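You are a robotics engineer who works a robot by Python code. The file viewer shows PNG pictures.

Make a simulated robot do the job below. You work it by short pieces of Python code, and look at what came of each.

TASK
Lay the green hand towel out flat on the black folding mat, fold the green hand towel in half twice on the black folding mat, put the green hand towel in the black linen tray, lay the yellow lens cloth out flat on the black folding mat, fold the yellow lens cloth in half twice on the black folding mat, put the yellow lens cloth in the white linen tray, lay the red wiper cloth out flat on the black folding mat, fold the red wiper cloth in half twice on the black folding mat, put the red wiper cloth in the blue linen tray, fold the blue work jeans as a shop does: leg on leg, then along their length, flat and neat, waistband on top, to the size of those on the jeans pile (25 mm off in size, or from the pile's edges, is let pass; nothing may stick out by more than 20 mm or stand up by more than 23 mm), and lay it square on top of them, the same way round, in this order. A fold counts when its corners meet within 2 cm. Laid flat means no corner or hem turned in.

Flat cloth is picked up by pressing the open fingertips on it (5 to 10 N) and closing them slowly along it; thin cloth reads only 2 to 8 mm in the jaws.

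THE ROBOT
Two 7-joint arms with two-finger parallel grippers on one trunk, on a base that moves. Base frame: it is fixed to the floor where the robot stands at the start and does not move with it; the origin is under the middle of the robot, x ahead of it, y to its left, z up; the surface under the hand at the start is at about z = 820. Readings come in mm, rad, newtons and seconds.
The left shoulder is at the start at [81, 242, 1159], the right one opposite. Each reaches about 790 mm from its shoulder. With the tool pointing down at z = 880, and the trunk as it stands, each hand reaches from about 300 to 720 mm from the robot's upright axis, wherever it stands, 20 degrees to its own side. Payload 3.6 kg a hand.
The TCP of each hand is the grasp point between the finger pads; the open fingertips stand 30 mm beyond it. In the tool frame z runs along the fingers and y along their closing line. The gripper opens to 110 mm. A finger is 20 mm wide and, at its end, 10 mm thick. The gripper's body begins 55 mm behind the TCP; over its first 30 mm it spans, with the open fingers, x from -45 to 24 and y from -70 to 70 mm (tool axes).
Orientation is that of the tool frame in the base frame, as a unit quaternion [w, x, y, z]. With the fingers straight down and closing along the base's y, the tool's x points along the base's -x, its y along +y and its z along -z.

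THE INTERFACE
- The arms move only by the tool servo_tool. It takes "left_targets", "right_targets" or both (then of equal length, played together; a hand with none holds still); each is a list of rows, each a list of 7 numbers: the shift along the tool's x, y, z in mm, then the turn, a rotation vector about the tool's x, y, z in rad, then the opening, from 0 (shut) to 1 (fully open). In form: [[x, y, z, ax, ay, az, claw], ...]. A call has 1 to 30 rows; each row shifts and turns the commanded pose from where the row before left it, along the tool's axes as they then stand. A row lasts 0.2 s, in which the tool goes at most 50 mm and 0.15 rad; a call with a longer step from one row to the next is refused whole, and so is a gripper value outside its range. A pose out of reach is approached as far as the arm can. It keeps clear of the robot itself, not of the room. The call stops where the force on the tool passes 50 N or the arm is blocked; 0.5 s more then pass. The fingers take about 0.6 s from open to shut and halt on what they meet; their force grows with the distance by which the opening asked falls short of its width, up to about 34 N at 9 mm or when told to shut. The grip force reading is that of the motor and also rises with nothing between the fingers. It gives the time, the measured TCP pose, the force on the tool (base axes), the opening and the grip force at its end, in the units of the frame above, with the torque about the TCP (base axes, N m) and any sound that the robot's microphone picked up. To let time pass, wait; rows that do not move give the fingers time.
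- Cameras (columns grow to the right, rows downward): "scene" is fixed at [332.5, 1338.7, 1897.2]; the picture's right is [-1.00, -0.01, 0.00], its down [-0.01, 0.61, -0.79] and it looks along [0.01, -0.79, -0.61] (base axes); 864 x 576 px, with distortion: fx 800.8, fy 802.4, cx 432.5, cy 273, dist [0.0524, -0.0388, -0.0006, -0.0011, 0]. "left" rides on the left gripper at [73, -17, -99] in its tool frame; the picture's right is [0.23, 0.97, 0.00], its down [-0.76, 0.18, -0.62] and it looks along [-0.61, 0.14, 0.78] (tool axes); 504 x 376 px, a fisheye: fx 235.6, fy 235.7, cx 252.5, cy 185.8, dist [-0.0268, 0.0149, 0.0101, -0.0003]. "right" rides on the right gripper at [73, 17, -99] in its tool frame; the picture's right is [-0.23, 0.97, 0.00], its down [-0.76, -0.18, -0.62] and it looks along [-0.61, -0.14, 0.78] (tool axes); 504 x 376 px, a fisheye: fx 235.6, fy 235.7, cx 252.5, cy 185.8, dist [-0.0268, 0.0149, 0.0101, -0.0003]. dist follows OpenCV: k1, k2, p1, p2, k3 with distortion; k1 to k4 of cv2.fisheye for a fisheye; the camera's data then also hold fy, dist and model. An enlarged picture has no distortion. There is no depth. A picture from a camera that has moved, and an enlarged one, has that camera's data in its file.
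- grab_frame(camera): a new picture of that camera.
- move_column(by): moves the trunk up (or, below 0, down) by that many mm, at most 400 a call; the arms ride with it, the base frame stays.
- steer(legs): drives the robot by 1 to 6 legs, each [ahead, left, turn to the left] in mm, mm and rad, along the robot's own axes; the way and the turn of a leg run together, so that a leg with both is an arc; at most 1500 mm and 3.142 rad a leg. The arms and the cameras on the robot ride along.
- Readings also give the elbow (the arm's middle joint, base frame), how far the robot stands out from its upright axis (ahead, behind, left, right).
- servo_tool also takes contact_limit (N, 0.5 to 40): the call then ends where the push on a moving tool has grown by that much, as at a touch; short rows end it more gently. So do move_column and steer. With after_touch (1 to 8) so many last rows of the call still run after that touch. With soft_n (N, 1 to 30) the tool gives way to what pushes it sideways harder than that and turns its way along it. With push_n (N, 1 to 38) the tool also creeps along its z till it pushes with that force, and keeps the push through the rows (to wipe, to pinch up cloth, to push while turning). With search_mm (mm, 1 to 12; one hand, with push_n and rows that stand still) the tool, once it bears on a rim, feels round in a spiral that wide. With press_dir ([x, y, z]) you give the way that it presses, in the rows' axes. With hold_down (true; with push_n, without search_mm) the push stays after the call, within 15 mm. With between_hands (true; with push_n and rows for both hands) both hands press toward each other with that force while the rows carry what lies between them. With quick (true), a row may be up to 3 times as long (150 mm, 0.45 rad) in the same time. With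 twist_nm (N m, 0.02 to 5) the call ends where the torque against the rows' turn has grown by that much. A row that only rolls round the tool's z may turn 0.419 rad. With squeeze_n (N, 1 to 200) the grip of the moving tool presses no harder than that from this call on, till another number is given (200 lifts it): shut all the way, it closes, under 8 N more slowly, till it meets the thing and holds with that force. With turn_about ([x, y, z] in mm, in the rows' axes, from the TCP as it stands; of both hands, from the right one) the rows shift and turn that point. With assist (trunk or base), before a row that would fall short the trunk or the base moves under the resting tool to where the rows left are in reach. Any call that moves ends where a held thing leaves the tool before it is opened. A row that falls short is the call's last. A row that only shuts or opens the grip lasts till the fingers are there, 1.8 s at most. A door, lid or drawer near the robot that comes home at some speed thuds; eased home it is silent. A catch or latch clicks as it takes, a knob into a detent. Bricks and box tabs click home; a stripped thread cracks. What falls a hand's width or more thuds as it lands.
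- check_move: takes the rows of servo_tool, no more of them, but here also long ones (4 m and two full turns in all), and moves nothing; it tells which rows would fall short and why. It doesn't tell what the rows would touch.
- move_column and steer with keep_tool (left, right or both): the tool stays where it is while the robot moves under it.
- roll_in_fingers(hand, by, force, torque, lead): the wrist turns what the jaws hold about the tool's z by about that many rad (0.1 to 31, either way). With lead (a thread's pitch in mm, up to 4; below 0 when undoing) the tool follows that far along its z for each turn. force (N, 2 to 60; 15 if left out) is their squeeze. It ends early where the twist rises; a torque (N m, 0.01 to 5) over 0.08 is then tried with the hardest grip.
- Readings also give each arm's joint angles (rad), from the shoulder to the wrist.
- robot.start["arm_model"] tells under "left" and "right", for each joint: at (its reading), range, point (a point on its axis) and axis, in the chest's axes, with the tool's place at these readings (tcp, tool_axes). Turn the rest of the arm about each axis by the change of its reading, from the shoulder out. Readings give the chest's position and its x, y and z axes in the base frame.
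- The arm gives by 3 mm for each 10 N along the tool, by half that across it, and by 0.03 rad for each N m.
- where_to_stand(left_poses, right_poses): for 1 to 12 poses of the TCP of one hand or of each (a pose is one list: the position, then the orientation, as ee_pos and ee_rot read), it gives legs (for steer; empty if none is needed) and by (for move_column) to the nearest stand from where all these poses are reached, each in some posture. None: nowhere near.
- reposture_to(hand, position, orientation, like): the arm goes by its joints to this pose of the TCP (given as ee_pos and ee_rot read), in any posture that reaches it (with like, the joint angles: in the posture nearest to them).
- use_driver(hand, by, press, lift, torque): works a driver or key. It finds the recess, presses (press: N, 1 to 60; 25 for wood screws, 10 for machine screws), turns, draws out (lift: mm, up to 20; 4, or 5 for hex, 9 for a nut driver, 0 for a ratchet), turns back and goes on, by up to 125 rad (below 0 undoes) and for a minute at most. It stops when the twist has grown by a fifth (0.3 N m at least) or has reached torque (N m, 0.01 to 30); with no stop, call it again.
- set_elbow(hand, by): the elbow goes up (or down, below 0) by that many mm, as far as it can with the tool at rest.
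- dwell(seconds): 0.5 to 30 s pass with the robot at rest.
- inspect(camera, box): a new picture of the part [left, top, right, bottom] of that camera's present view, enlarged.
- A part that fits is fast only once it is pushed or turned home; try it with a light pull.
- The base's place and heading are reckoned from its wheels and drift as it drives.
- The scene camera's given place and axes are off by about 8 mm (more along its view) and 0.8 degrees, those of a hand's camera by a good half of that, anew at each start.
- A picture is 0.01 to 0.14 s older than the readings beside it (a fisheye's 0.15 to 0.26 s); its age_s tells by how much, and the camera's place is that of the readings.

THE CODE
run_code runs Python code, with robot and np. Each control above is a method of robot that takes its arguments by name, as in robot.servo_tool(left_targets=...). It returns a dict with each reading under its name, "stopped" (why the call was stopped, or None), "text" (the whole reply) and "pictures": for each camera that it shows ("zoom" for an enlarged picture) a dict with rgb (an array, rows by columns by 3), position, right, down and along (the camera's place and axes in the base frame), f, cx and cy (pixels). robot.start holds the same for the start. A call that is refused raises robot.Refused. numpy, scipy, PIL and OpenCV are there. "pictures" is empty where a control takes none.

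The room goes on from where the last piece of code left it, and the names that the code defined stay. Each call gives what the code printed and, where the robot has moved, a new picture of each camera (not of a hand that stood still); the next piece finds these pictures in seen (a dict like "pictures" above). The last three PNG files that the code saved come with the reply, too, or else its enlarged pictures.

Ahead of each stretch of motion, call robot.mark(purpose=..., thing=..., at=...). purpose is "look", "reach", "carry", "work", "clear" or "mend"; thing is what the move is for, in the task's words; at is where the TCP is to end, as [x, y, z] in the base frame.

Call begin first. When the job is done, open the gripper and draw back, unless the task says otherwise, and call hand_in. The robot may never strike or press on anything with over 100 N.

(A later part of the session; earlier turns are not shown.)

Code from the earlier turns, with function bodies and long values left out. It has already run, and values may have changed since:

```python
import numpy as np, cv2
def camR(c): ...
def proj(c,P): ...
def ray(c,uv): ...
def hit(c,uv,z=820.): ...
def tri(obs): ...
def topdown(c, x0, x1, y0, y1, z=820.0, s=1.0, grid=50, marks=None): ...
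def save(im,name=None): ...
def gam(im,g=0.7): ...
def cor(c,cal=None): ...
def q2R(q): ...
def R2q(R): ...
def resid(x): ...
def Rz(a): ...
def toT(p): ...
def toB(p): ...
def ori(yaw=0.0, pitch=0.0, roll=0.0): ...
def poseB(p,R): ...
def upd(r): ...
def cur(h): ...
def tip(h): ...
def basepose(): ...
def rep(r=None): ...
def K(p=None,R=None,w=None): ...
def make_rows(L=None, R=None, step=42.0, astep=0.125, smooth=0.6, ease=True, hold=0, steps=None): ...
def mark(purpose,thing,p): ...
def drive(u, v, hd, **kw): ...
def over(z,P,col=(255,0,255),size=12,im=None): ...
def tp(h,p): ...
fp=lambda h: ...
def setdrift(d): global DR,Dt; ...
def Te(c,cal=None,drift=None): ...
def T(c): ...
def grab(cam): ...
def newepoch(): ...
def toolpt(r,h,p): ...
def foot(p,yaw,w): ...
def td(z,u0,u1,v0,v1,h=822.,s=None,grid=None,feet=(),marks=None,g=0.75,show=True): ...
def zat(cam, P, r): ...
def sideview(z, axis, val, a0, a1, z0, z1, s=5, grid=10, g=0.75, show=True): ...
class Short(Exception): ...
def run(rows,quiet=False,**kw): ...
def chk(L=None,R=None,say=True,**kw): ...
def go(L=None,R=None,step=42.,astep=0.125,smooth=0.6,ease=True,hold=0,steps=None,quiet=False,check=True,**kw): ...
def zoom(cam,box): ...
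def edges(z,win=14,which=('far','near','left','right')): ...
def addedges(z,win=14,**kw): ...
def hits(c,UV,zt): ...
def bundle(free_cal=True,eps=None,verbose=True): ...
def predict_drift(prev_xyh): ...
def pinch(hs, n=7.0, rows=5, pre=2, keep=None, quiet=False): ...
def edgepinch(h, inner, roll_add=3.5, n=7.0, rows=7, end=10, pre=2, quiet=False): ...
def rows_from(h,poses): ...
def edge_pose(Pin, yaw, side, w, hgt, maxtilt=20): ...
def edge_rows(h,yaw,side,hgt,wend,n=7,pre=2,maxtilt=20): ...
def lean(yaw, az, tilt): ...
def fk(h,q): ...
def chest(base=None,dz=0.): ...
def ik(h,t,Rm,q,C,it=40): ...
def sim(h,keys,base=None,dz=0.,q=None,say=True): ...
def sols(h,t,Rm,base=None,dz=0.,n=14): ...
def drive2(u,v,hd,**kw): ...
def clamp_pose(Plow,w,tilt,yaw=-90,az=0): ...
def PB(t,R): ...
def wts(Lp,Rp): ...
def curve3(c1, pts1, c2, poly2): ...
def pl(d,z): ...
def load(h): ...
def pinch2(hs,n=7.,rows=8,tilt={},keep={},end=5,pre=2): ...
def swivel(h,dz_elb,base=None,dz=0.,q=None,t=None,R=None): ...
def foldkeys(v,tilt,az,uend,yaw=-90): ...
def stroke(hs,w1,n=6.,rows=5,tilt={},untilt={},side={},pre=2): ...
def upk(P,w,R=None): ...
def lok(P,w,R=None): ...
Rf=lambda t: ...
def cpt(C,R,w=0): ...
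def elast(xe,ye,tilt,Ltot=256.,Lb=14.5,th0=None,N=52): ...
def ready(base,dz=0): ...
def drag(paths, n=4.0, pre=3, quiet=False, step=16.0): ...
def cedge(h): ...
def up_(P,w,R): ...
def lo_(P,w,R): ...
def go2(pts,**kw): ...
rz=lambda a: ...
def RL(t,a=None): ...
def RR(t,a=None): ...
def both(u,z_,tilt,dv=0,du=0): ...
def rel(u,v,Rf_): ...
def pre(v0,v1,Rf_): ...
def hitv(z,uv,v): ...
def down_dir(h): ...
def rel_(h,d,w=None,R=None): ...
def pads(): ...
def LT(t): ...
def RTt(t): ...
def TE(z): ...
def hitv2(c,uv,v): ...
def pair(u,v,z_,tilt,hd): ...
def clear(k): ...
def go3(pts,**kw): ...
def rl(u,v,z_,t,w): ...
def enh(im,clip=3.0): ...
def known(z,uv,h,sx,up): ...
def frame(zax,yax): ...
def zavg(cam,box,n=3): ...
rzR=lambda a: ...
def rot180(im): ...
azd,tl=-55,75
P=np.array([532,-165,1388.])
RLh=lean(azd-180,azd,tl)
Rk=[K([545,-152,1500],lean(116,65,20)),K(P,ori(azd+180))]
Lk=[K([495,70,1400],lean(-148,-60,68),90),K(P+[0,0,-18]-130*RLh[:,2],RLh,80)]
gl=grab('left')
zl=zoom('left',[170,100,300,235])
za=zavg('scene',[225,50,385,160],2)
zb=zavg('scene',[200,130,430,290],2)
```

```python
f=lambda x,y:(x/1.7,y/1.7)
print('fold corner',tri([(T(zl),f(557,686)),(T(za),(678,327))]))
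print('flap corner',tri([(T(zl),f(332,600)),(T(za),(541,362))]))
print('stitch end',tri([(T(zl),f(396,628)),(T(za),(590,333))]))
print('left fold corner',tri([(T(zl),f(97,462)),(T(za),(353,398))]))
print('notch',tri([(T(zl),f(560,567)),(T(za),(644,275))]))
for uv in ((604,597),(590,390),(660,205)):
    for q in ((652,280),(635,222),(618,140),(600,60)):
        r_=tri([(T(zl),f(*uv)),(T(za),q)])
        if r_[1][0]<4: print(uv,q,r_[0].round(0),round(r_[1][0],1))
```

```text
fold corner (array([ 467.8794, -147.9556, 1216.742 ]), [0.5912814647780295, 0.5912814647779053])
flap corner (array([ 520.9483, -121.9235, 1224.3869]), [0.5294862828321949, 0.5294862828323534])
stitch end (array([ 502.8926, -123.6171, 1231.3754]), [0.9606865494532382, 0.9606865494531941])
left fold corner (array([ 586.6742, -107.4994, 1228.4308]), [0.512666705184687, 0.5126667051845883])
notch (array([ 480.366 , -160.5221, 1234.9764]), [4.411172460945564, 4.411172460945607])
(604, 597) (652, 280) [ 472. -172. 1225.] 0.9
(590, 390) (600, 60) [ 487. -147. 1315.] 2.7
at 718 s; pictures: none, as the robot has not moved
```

```python
azd,tl=-30,68; RLh=lean(azd-180,azd,tl); Hh=np.array([473,-148,1243.])
Lk=[K([435,-85,1330],lean(-42-180,-42,70),100),K(Hh-35*RLh[:,2],RLh,100)]
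sim('left',Lk+[K(Hh+40*RLh[:,2],RLh)])
mark('reach','blue work jeans',Hh+30*RLh[:,2])
go(L=Lk,step=34)
zl=zat('left',[Hh],70); save(cv2.resize(enh(gam(zl['rgb']),2.),None,fx=1.5,fy=1.5,interpolation=cv2.INTER_CUBIC))
za=zavg('scene',[255,50,415,160],2); save(enh(gam(za['rgb']),2.))
```

```text
[ 435.  -85. 1330.] err 35 [ 0.89  0.76 -1.27  2.33  0.4  -1.19 -1.72] elbow [ 295.  329. 1353.] wrist [ 311.   43. 1392.]
[ 445. -132. 1256.] err 6 [ 0.7   0.48 -1.33  2.21  0.21 -1.56 -1.52] elbow [ 280.  254. 1284.] wrist [ 268.  -30. 1339.]
[ 505. -167. 1228.] err 0 [ 0.8   0.38 -1.35  1.91  0.16 -1.33 -1.54] elbow [ 301.  223. 1296.] wrist [ 328.  -65. 1311.]
L tip [ 445.  -131.2 1257.4] z-ax [ 0.8  -0.46 -0.37] yaw 150 w 100.1 F [0.2 0.  0.3] grip 0.1 elb [ 277.  255. 1279.]
R tip [ 532.  -166.6 1387.3] z-ax [ 0. -0. -1.] yaw 125 w 9.6 F [-0.1  0.1 -5.1] grip 28.1 elb [ 311. -329. 1520.]
t 719.9 base [ 11.717 -69.818  -0.157]
at 720 s; pictures: scene, left, v665.png, v666.png
```

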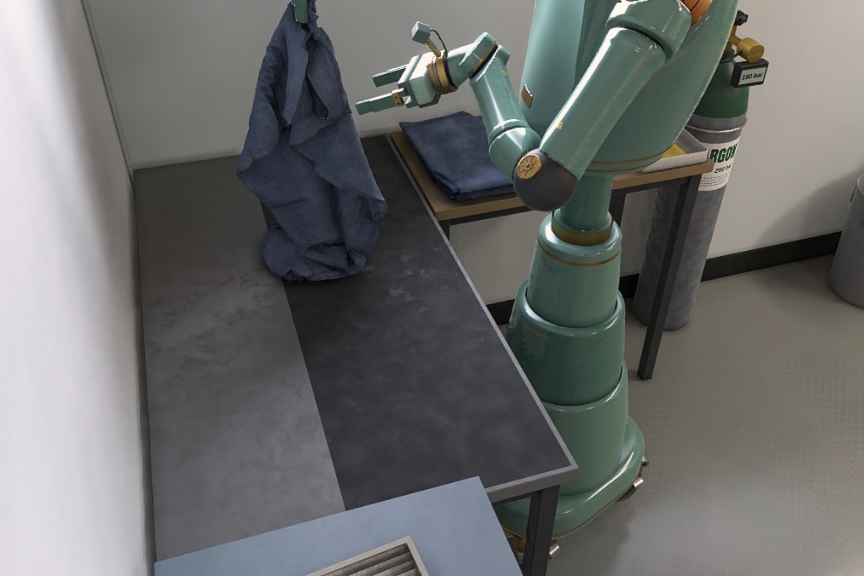

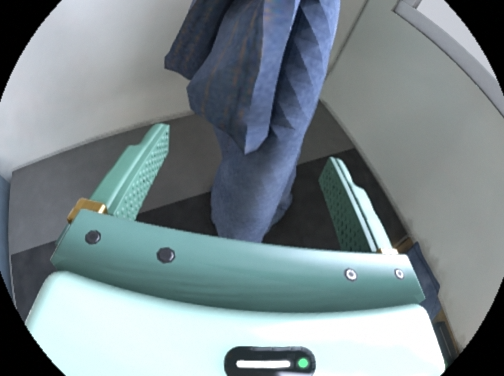

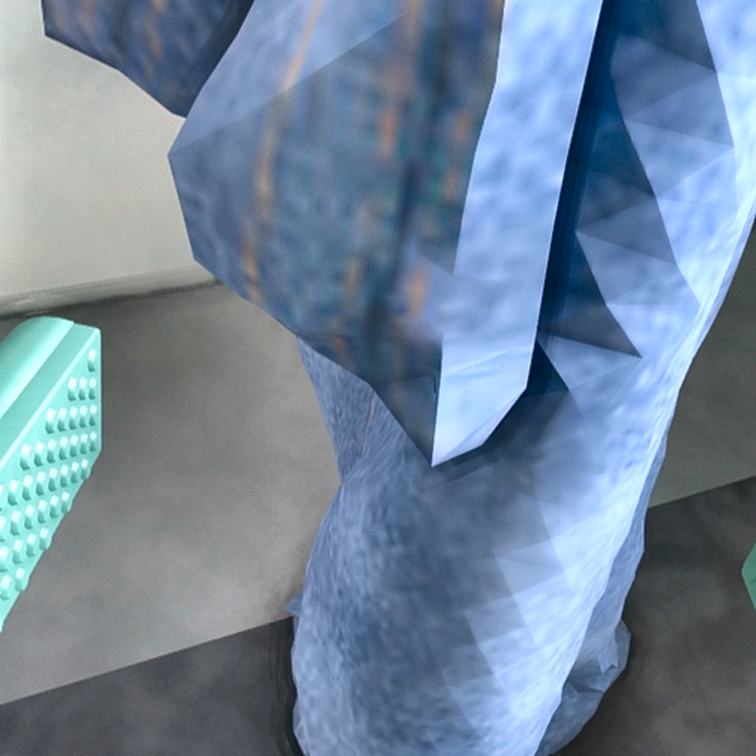

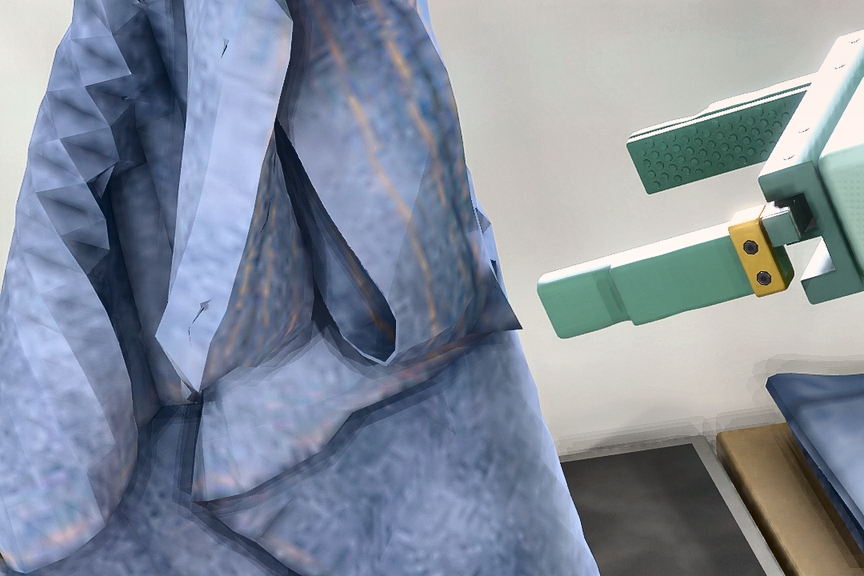

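```python
e=np.array([np.cos(np.radians(60)),np.sin(np.radians(60)),0]); d=np.array([np.cos(np.radians(-30)),np.sin(np.radians(-30)),0])
F=np.array([473,-148,1246.])+44*d+12*e
go(L=[K(F-50*RLh[:,2],RLh,88),K(F,RLh,84)],step=16)
z=grab('left'); save(gam(z['rgb'],.6))
go(L=K(F+6*RLh[:,2]-4*e,RLh,0),step=1.2,hold=2)
zl=zat('left',[F],70); save(enh(gam(zl['rgb']),2.))
za=zavg('scene',[255,50,415,160],2); save(enh(gam(za['rgb']),2.))
```

```text
L tip [ 515.9 -160.8 1245.2] z-ax [ 0.8  -0.47 -0.38] yaw 150 w 84.3 F [0.  0.3 1. ] grip 0.1 elb [ 303.  230. 1300.]
R tip [ 532.2 -166.8 1387. ] z-ax [ 0.  0. -1.] yaw 125 w 9.6 F [-0.8  0.3 -4.5] grip 28.1 elb [ 308. -332. 1519.]
t 721.9 base [ 11.717 -69.818  -0.157]
L tip [ 520.9 -165.5 1243.1] z-ax [ 0.8  -0.46 -0.38] yaw 150 w 9.5 F [-0.8  0.5 -0.1] grip 33.7 elb [ 306.  223. 1301.]
R tip [ 532.2 -166.6 1387. ] z-ax [ 0. -0. -1.] yaw 125 w 9.6 F [ 1.1  0.1 -4.6] grip 28.3 elb [ 308. -332. 1519.]
t 725.0 base [ 11.811 -69.853  -0.157]
at 726 s; pictures: scene, left, v667.png, v668.png, v669.png
```

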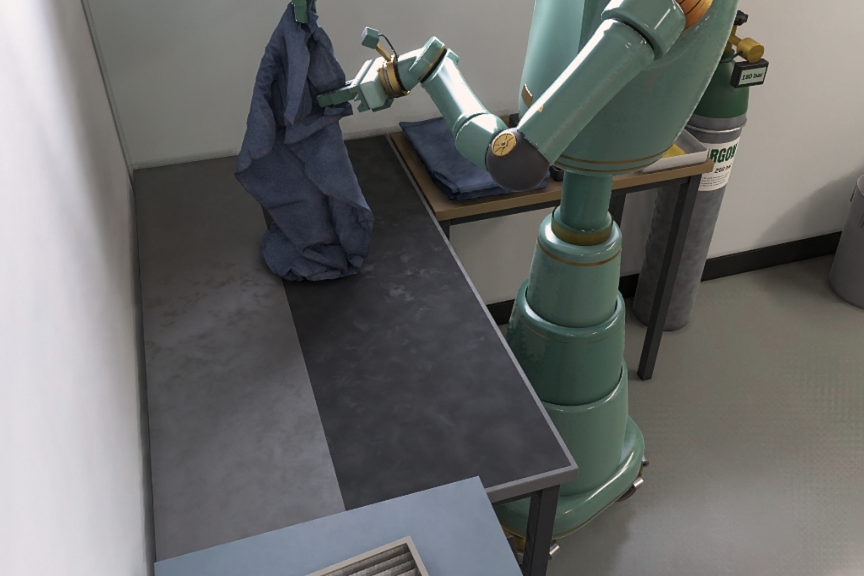

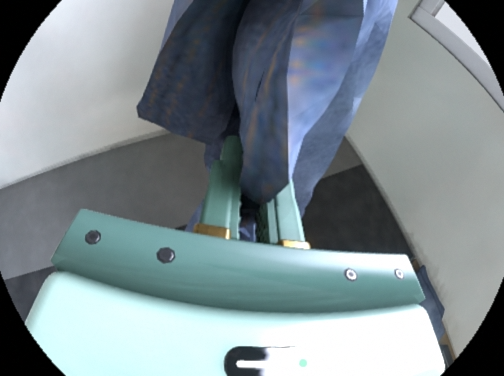

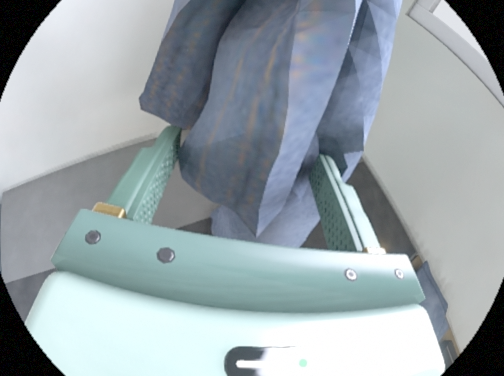

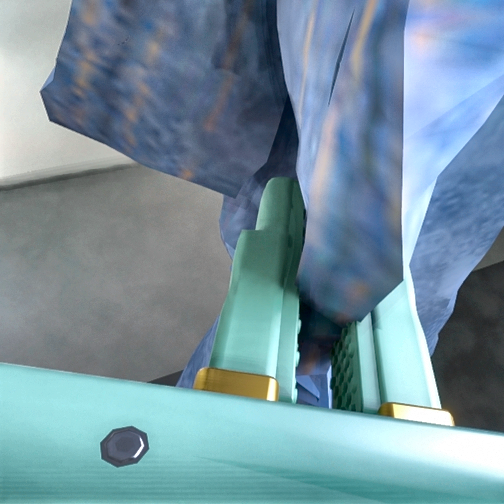

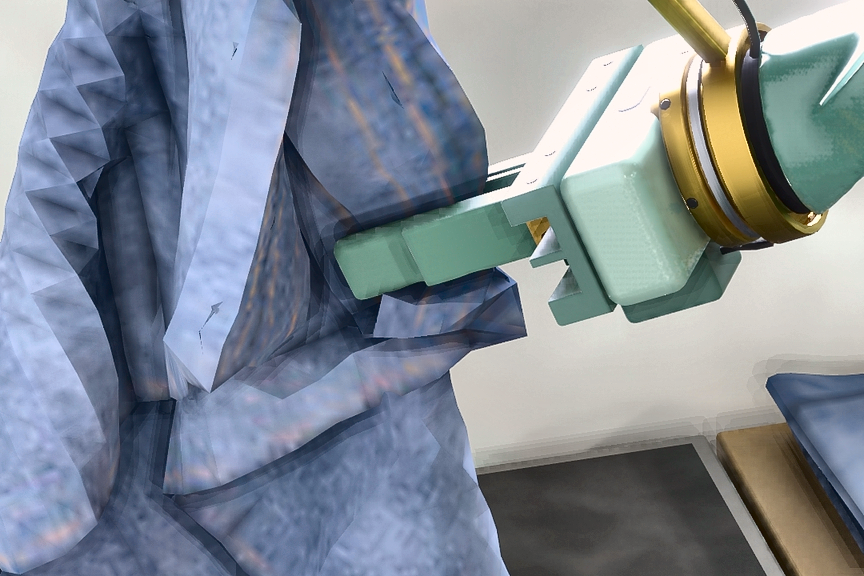

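```python
Lk=[K([512,-85,1300],lean(-18-180-40,-18,62)),K([520,-25,1400],lean(-5-180-85,-5,55))]
Rk=[K([535,-175,1370],ori(120)),K([540,-160,1335],lean(110,10,8))]
sim('left',Lk+[K([545,-20,1530],lean(-5-180-85,-5,55))]); sim('right',Rk)
mark('work','blue work jeans',[545,-20,1530])
go(L=Lk,R=Rk,step=30,astep=.13)
Rk=[K([540,-162,1338],None,70),K([520,-215,1400],lean(100,5,20),80),K([480,-290,1400],lean(95,5,45),80)]
Lk=[K(),K([530,-15,1450]),K([545,-20,1530])]
go(L=Lk,R=Rk,steps=[30,30,34],hold=5)
za=zavg('scene',[200,0,440,160],2); save(enh(gam(za['rgb']),2.))
save(gam(grab('right')['rgb'],.6))
```

```text
[ 512.  -85. 1300.] err 0 [ 1.01  0.52 -1.32  2.16  0.65 -1.81 -1.99] elbow [ 333.  260. 1354.] wrist [ 327.  -25. 1403.]
[ 520.  -25. 1400.] err 0 [ 1.36  0.57 -1.26  2.21  1.37 -2.27 -2.4 ] elbow [ 364.  269. 1452.] wrist [ 340.   -9. 1526.]
[ 545.  -20. 1530.] err 0 [ 1.63  0.52 -1.1   2.    1.69 -2.34 -2.52] elbow [ 371.  256. 1530.] wrist [ 365.   -4. 1656.]
[ 535. -175. 1370.] err 0 [ 1.57  0.02 -1.18  0.93  2.23 -2.4  -0.47] elbow [ 308. -336. 1510.] wrist [ 535. -175. 1590.]
[ 540. -160. 1335.] err 0 [ 1.46  0.08 -1.18  1.15  1.98 -2.19 -0.32] elbow [ 305. -356. 1477.] wrist [ 510. -165. 1553.]
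L tip [ 517.3  -31.2 1394.5] z-ax [ 0.8  -0.08 -0.59] yaw 92 w 7.9 F [  4.4 -23.4 -19.6] grip 28.3 elb [ 366.  268. 1452.]
R tip [ 536.8 -149.7 1345.5] z-ax [ 0.13  0.06 -0.99] yaw 110 w 9.5 F [-4.4 23.1 14.5] grip 28.4 elb [ 306. -351. 1480.]
t 728.7 base [ 11.717 -69.818  -0.157]
L tip [ 544.6  -12.4 1534.7] z-ax [ 0.82 -0.07 -0.57] yaw 93 w 7.5 F [ 0.2  0.3 -5.4] grip 27.0 elb [ 367.  264. 1536.]
R tip [ 480.7 -296.4 1396.8] z-ax [ 0.71  0.03 -0.7 ] yaw 97 w 80.1 F [-0.5  0.5 -0.1] grip 0.1 elb [ 202. -539. 1441.]
t 732.0 base [ 11.811 -69.853  -0.157]
at 733 s; pictures: scene, right, left, v670.png, v671.png
```

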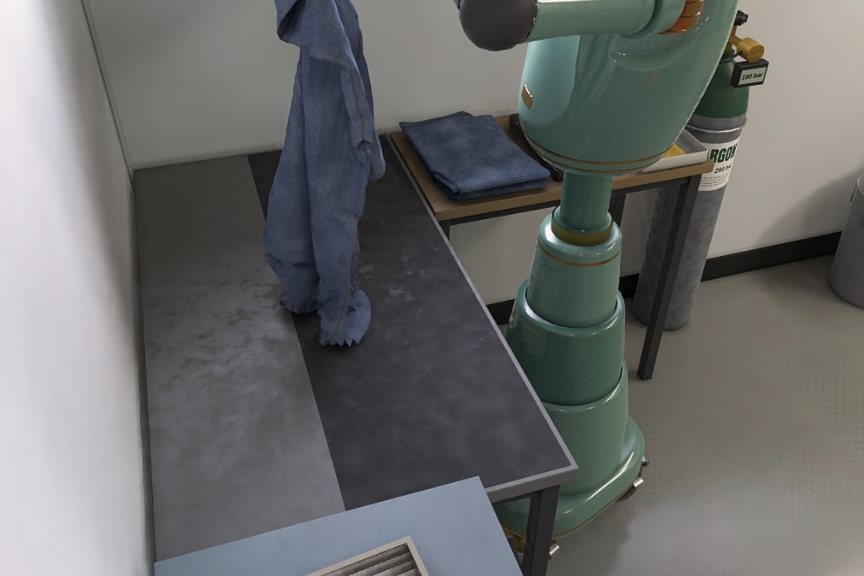

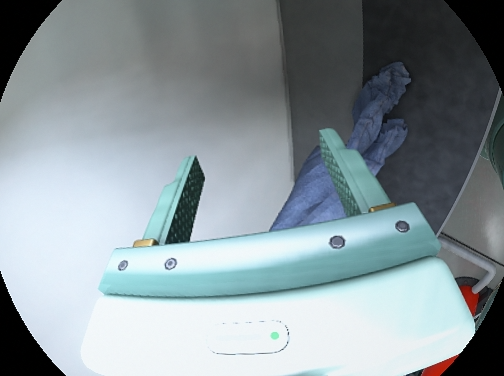

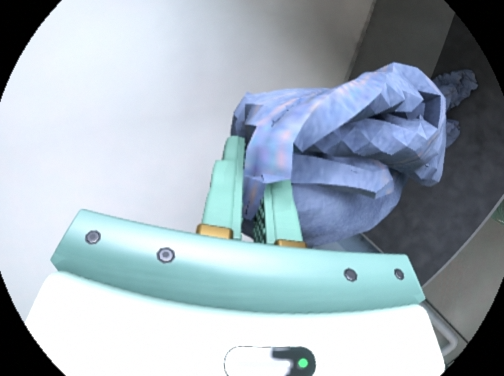

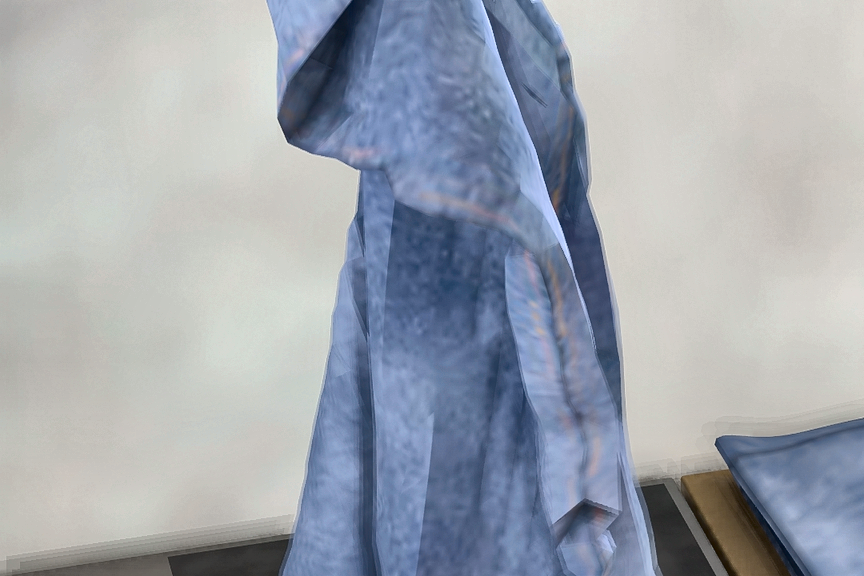

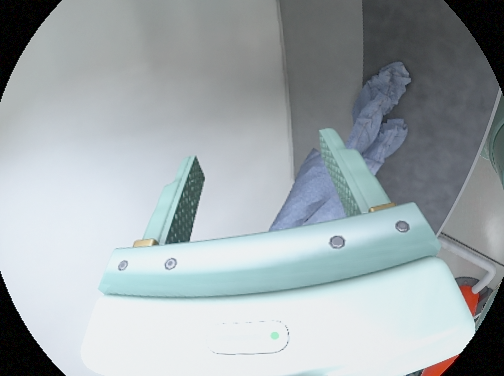

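```python
za=zavg('scene',[290,100,440,200],2); save(enh(gam(za['rgb']),2.))
zl=zoom('left',[280,40,470,230]); save(cv2.resize(enh(gam(zl['rgb'],.9),2.),None,fx=1.6,fy=1.6,interpolation=cv2.INTER_CUBIC))
zb=zavg('scene',[220,190,460,350],2); save(enh(gam(zb['rgb']),2.))
```

```text
at 738 s; pictures: v672.png, v673.png, v674.png
```

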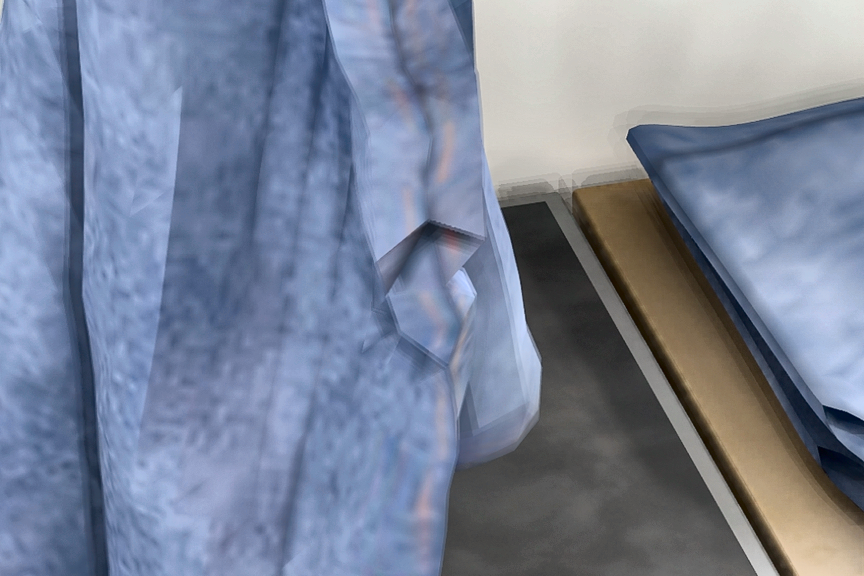

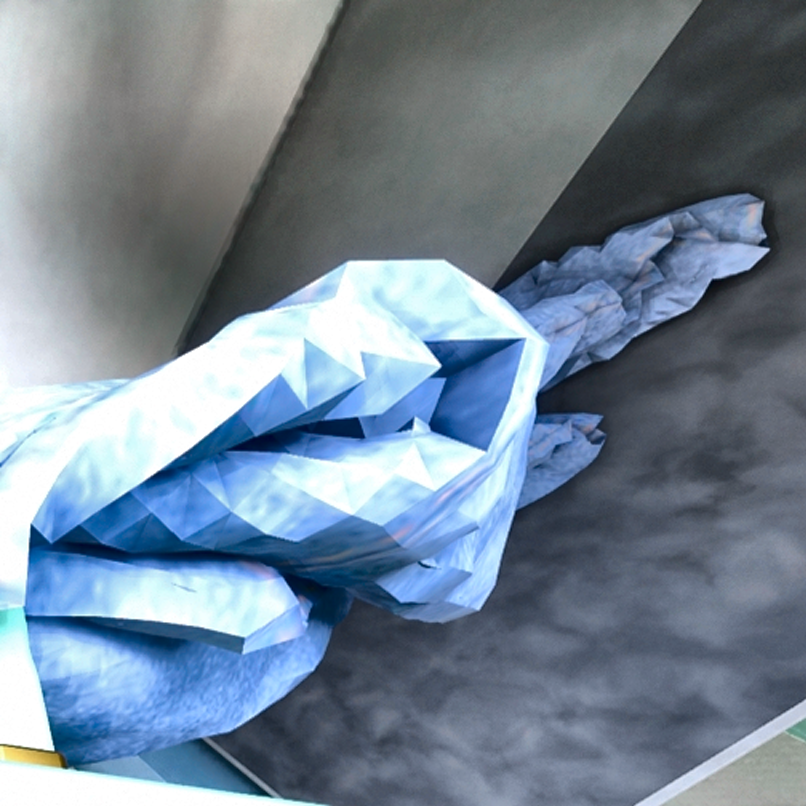

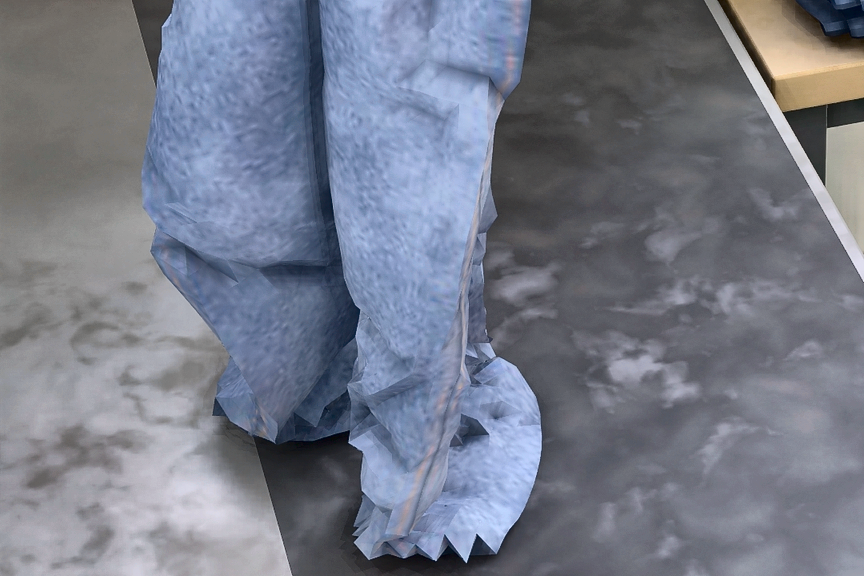

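```python
Lk=[K([552,-20,1630]),K([560,-30,1715])]
Rk=[K([450,-270,1385],lean(80,28,55),90),K([425,-235,1375],lean(52,52,66),100)]
sim('left',Lk); sim('right',Rk)
mark('reach','blue work jeans',[500,-100,1330])
go(L=Lk,R=Rk,step=26,astep=.11,hold=5)
gr=grab('right'); save(rot180(enh(gam(gr['rgb']),2.)))
za=zavg('scene',[230,0,440,140],1); save(enh(gam(za['rgb']),2.))
```

```text
[ 552.  -20. 1630.] err 0 [ 1.85  0.45 -1.05  1.75  1.85 -2.38 -2.63] elbow [ 364.  235. 1594.] wrist [ 372.   -5. 1756.]
[ 560.  -30. 1715.] err 0 [ 2.01  0.3  -0.99  1.42  1.87 -2.42 -2.79] elbow [ 350.  194. 1643.] wrist [ 380.  -15. 1840.]
[ 450. -270. 1385.] err 0 [ 0.93  0.91 -0.77  2.3   1.35 -1.39  0.04] elbow [ 136. -568. 1392.] wrist [ 291. -355. 1511.]
[ 425. -235. 1375.] err 0 [ 0.67  0.95 -0.62  2.23  1.62 -0.96  0.14] elbow [  97. -571. 1362.] wrist [ 301. -393. 1464.]
L tip [ 560.2  -31.  1715.5] z-ax [ 0.82 -0.07 -0.57] yaw 93 w 7.5 F [ 0.6  0.4 -5.6] grip 27.1 elb [ 350.  195. 1644.]
R tip [ 426.3 -237.5 1373.9] z-ax [ 0.56  0.72 -0.41] yaw 52 w 99.7 F [ 0.1  0.6 -0.5] grip 0.0 elb [  97. -571. 1359.]
t 741.7 base [ 11.811 -69.853  -0.157]
at 743 s; pictures: scene, right, left, v675.png, v676.png
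```

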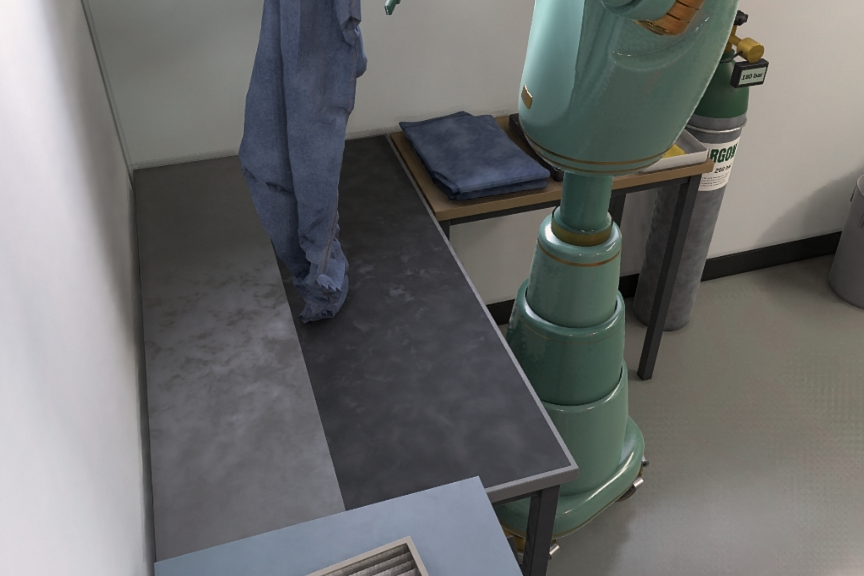

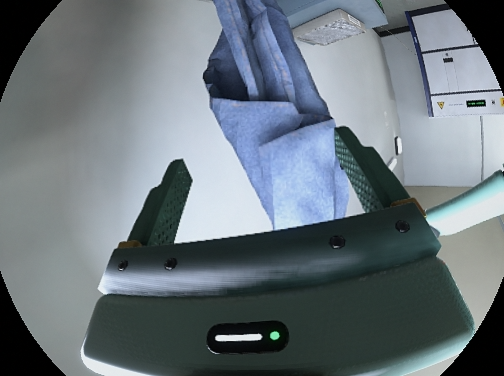

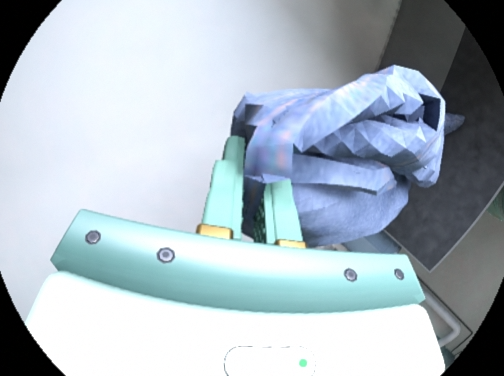

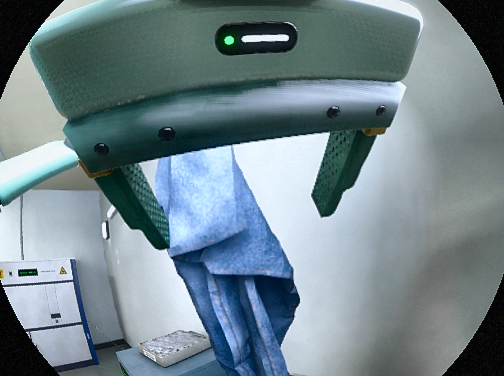

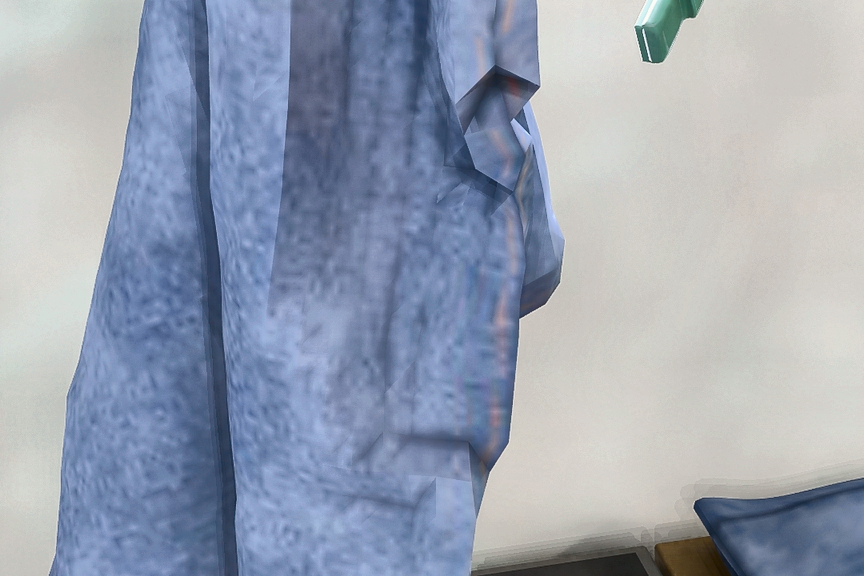

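```python
upd(robot.dwell(seconds=1.5))
zr=zoom('right',[200,50,360,225]); save(cv2.resize(rot180(enh(gam(zr['rgb'],1.),2.)),None,fx=1.7,fy=1.7,interpolation=cv2.INTER_CUBIC))
za=zavg('scene',[300,10,420,90],1); save(enh(gam(za['rgb']),2.))
zl=zoom('left',[280,130,440,260]); save(cv2.resize(enh(gam(zl['rgb'],1.1),2.),None,fx=1.5,fy=1.5,interpolation=cv2.INTER_CUBIC))
```

```text
at 746 s; pictures: scene, v677.png, v678.png, v679.png
```

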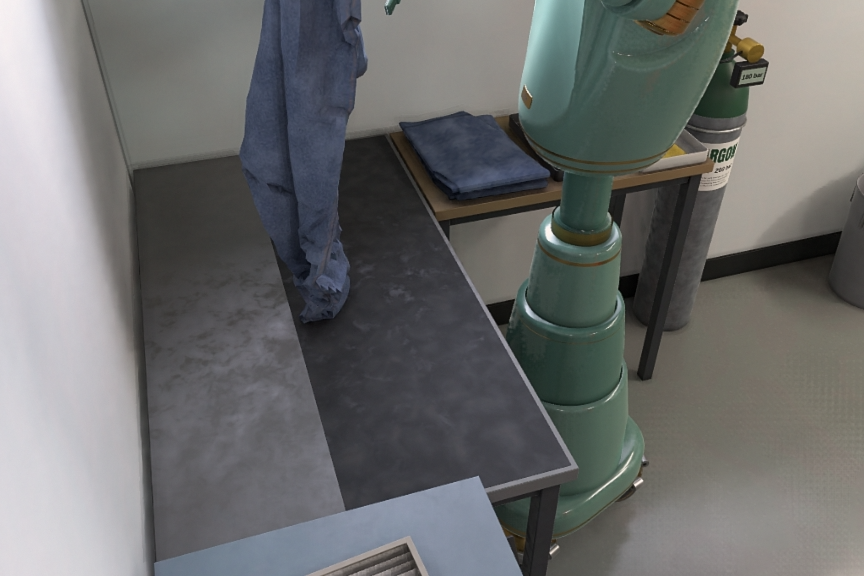

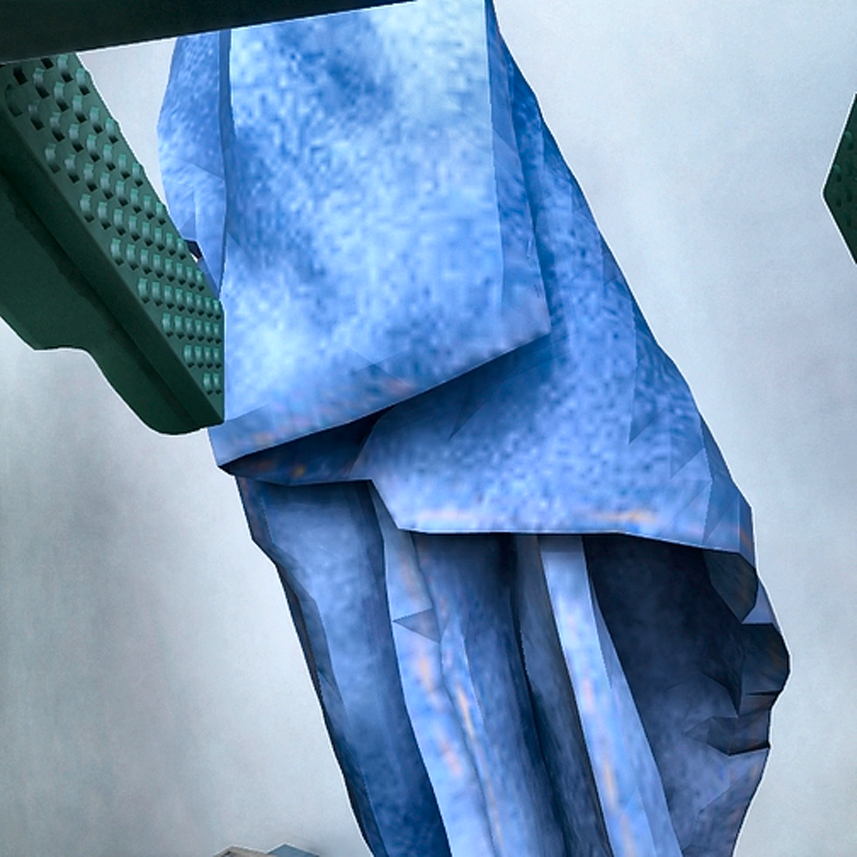

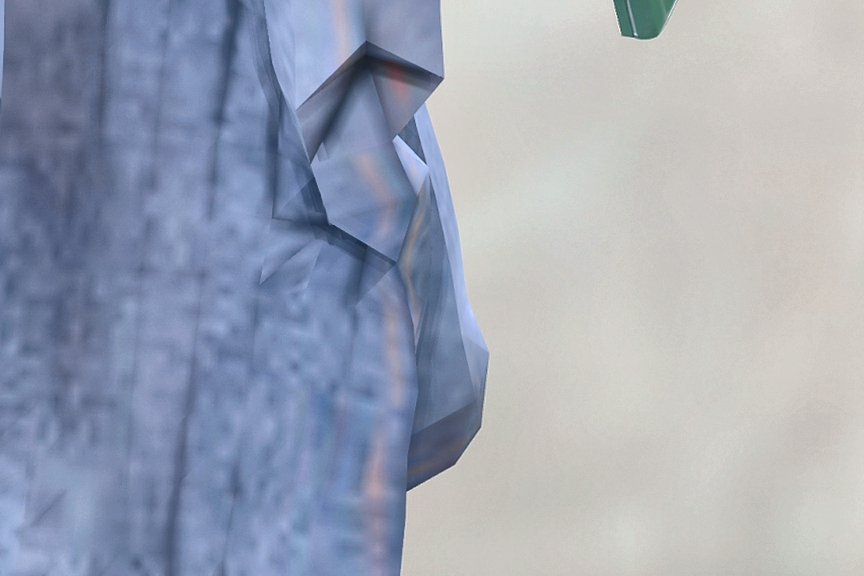

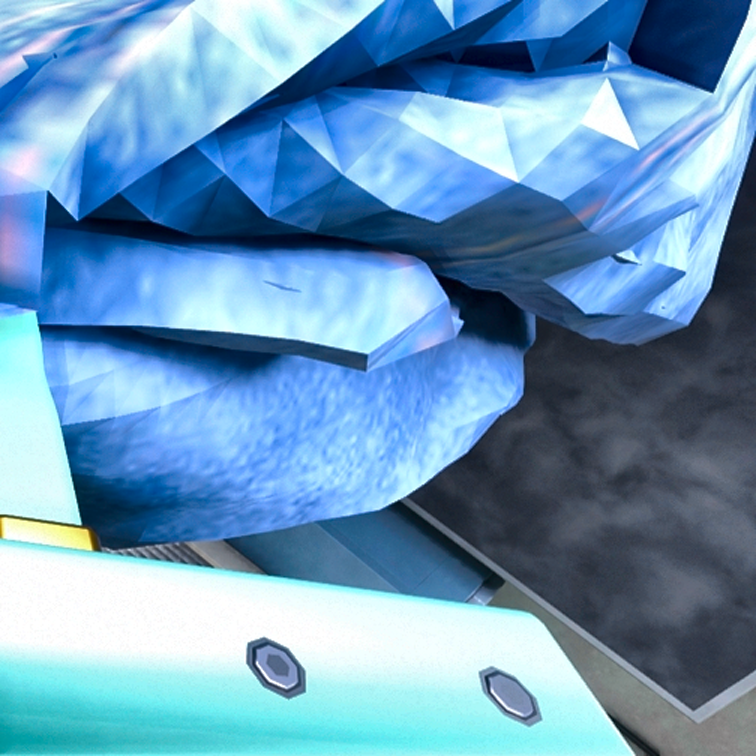

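```python
g=lambda x,y,s=1.7:(503-x/s,503-y/s)
for q in ((485,400),(455,463),(410,488)):
    A,e=tri([(T(zr),g(220,467)),(T(za),q)]); print(A.round(0),np.round(e,1))
c=T(zr); r_=ray(c,g(550,332)); print(c['position'].round(0),r_.round(2))
for t in (260,290,320,350,380): p=c['position']+t*r_; print(t,p.round(0),np.linalg.norm(p-A).round(0),np.linalg.norm(p-tip('left')).round(0),proj(T(zl),p).round(0)*1.5)
```

```text
[ 466.  -22. 1360.] [0.2 0.2]
[ 480.   10. 1360.] [0.2 0.2]
[ 491.   27. 1362.] [3.6 3.6]
[ 322. -352. 1355.] [0.68 0.73 0.08]
260 [ 499. -162. 1374.] 189.0 370.0 [ 970.5 -138. ]
290 [ 519. -140. 1377.] 170.0 358.0 [825. -81.]
320 [ 539. -118. 1379.] 153.0 348.0 [702. -33.]
350 [ 560.  -96. 1381.] 142.0 341.0 [597.   9.]
380 [ 580.  -74. 1383.] 136.0 335.0 [507.  45.]
at 746 s; pictures: none, as the robot has not moved
```

```python
Lk=[K([525,-26,1715]),K([490,-20,1715])]
Rk=[K([465,-240,1400],lean(77,77,67),100),K([508,-205,1425],lean(102,102,68),90)]
sim('left',Lk); sim('right',Rk)
go(L=Lk,R=Rk,step=20,astep=.09,hold=5)
upd(robot.dwell(seconds=1.0))
zr2=zat('right',[[485,-95,1390]],80); save(cv2.resize(rot180(enh(gam(zr2['rgb'],1.),2.)),None,fx=1.7,fy=1.7,interpolation=cv2.INTER_CUBIC))
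za2=zavg('scene',[300,0,450,100],1); save(enh(gam(za2['rgb']),2.))
```

```text
[ 525.  -26. 1715.] err 0 [ 2.07  0.35 -1.05  1.54  2.04 -2.49 -2.63] elbow [ 340.  212. 1656.] wrist [ 345.  -11. 1841.]
[ 490.  -20. 1715.] err 0 [ 2.16  0.41 -1.11  1.65  2.19 -2.51 -2.5 ] elbow [ 325.  230. 1673.] wrist [ 310.   -5. 1841.]
[ 465. -240. 1400.] err 0 [ 0.95  0.75 -0.7   1.69  2.39 -1.39 -0.45] elbow [ 171. -539. 1378.] wrist [ 419. -437. 1486.]
[ 508. -205. 1425.] err 0 [ 1.22  0.28 -0.59  0.93  2.74 -2.22 -0.43] elbow [ 276. -423. 1417.] wrist [ 550. -405. 1507.]
L tip [ 489.4  -18.9 1715.4] z-ax [ 0.82 -0.07 -0.57] yaw 93 w 7.5 F [-0.3 -0.1 -6.2] grip 26.9 elb [ 321.  232. 1678.]
R tip [ 507.6 -204.5 1425.6] z-ax [-0.19  0.91 -0.37] yaw 102 w 89.8 F [ 0.3 -0.6  0.3] grip 0.0 elb [ 276. -439. 1432.]
t 749.0 base [ 11.811 -69.853  -0.157]
at 752 s; pictures: scene, right, left, v680.png, v681.png
```

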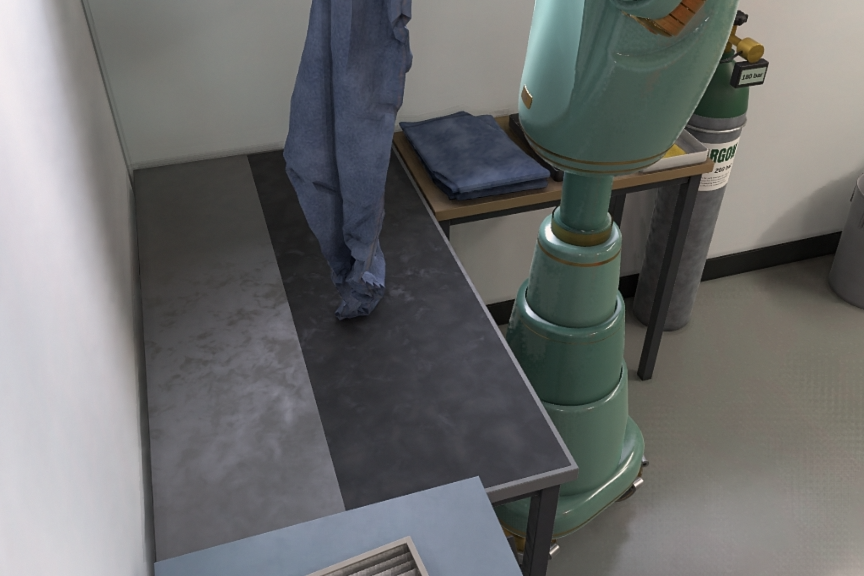

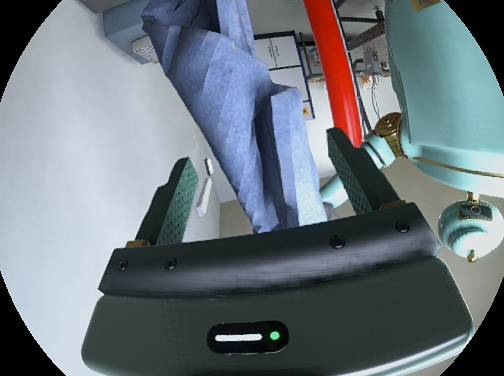

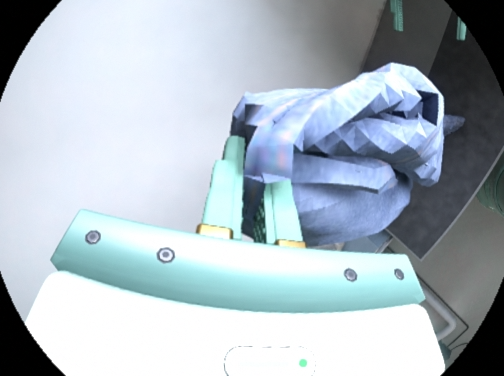

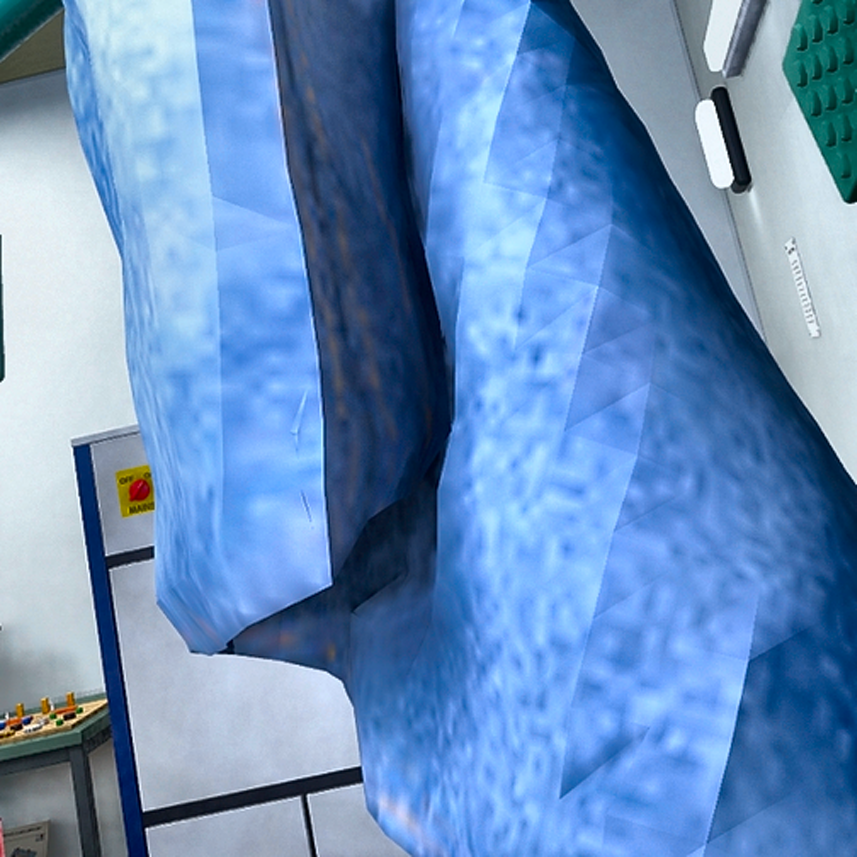

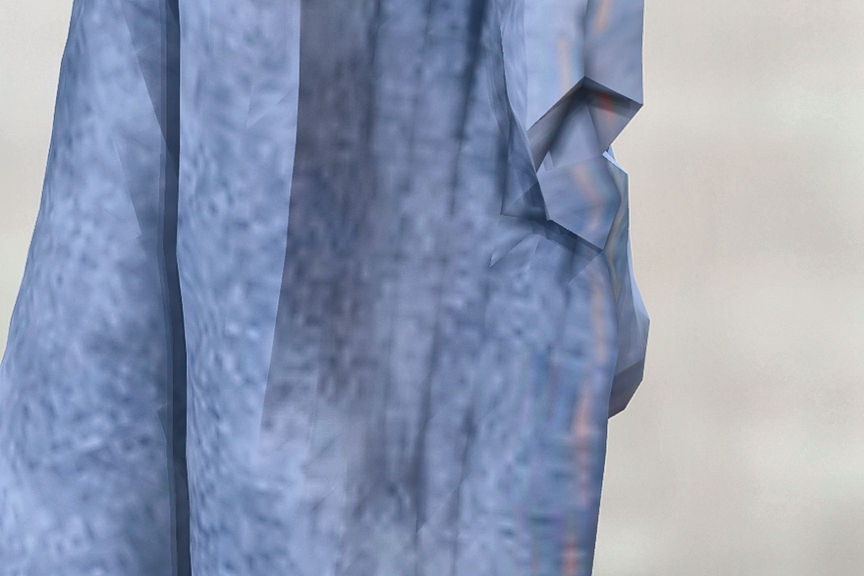

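```python
c1=dict(T(zr)); c1['position']=c1['position']+np.array([489.4-560.2,-18.9+31.0,0])
FC,e=tri([(c1,g(550,332)),(T(zr2),g(331,583))]); print('fold corner',FC.round(1),e)
print('zigzag corner',tri([(c1,g(220,467)),(T(zr2),g(228,652))]))
print('band inner',tri([(c1,g(505,345)),(T(zr2),g(222,622))]))
# fold edge direction: intersect rays of view 2 with the plane of the edge in view 1
n=np.cross(ray(c1,g(550,332)),ray(c1,g(492,10)))
for uv in ((321,380),(295,190),(270,5)):
    c=T(zr2); r_=ray(c,g(*uv)); t=((c1['position']-c['position'])@n)/(r_@n); print((c['position']+t*r_).round(0))
for uv in ((370,518),(410,495),(445,440)):
    c=T(zr2); r_=ray(c,g(*uv)); print(uv,[ (c['position']+t*r_).round(0) for t in (250,270,290)])
print(np.linalg.norm(FC-T(zr2)['position']))
```

```text
fold corner [ 469.3 -104.9 1378.5] [0.41987501041833336, 0.41987501041861414]
zigzag corner (array([ 408.7572,   20.5776, 1357.9807]), [2.2454626909295783, 2.245462690929583])
band inner (array([ 449.0196, -105.0181, 1376.3212]), [0.5858843261801541, 0.5858843261801033])
[ 473. -102. 1412.]
[ 475. -101. 1448.]
[ 477. -101. 1485.]
(370, 518) [array([ 480., -113., 1388.]), array([ 476.,  -93., 1387.]), array([ 472.,  -74., 1385.])]
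(410, 495) [array([ 487., -111., 1390.]), array([ 484.,  -92., 1389.]), array([ 480.,  -72., 1388.])]
(445, 440) [array([ 495., -110., 1397.]), array([ 492.,  -90., 1397.]), array([ 489.,  -70., 1397.])]
260.5791447982541
at 752 s; pictures: none, as the robot has not moved
```

```python
RRh=lean(96,96,70); F=np.array([453,-62,1410.])
mark('reach','blue work jeans',F)
go(R=[K(F-75*RRh[:,2],RRh,66),K(F,RRh,62)],steps=[26,15])
save(rot180(gam(grab('right')['rgb'],.8)))
go(R=K(F+4*RRh[:,2],RRh,0),step=1.2,hold=2)
save(rot180(gam(grab('right')['rgb'],.8)))
print(np.linalg.norm(tip('left')-tip('right')))
```

```text
L tip [ 489.3  -18.8 1715.4] z-ax [ 0.82 -0.07 -0.57] yaw 93 w 7.5 F [ 0.9 -0.4 -7.1] grip 27.2 elb [ 321.  234. 1680.]
R tip [ 451.6  -61.6 1409.1] z-ax [-0.1   0.93 -0.34] yaw 96 w 62.5 F [-0.  -0.3  0.1] grip 0.1 elb [ 255. -400. 1354.]
t 754.0 base [ 11.811 -69.853  -0.157]
L tip [ 489.4  -18.7 1715.3] z-ax [ 0.82 -0.07 -0.57] yaw 93 w 7.6 F [ 0.   0.1 -6.9] grip 27.6 elb [ 321.  234. 1680.]
R tip [ 453.4  -58.  1409. ] z-ax [-0.09  0.93 -0.34] yaw 96 w 6.8 F [0.3 0.8 0.8] grip 15.1 elb [ 254. -402. 1352.]
t 761.4 base [ 11.811 -69.853  -0.157]
310.87389001530954
at 761 s; pictures: scene, right, v682.png, v683.png
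```

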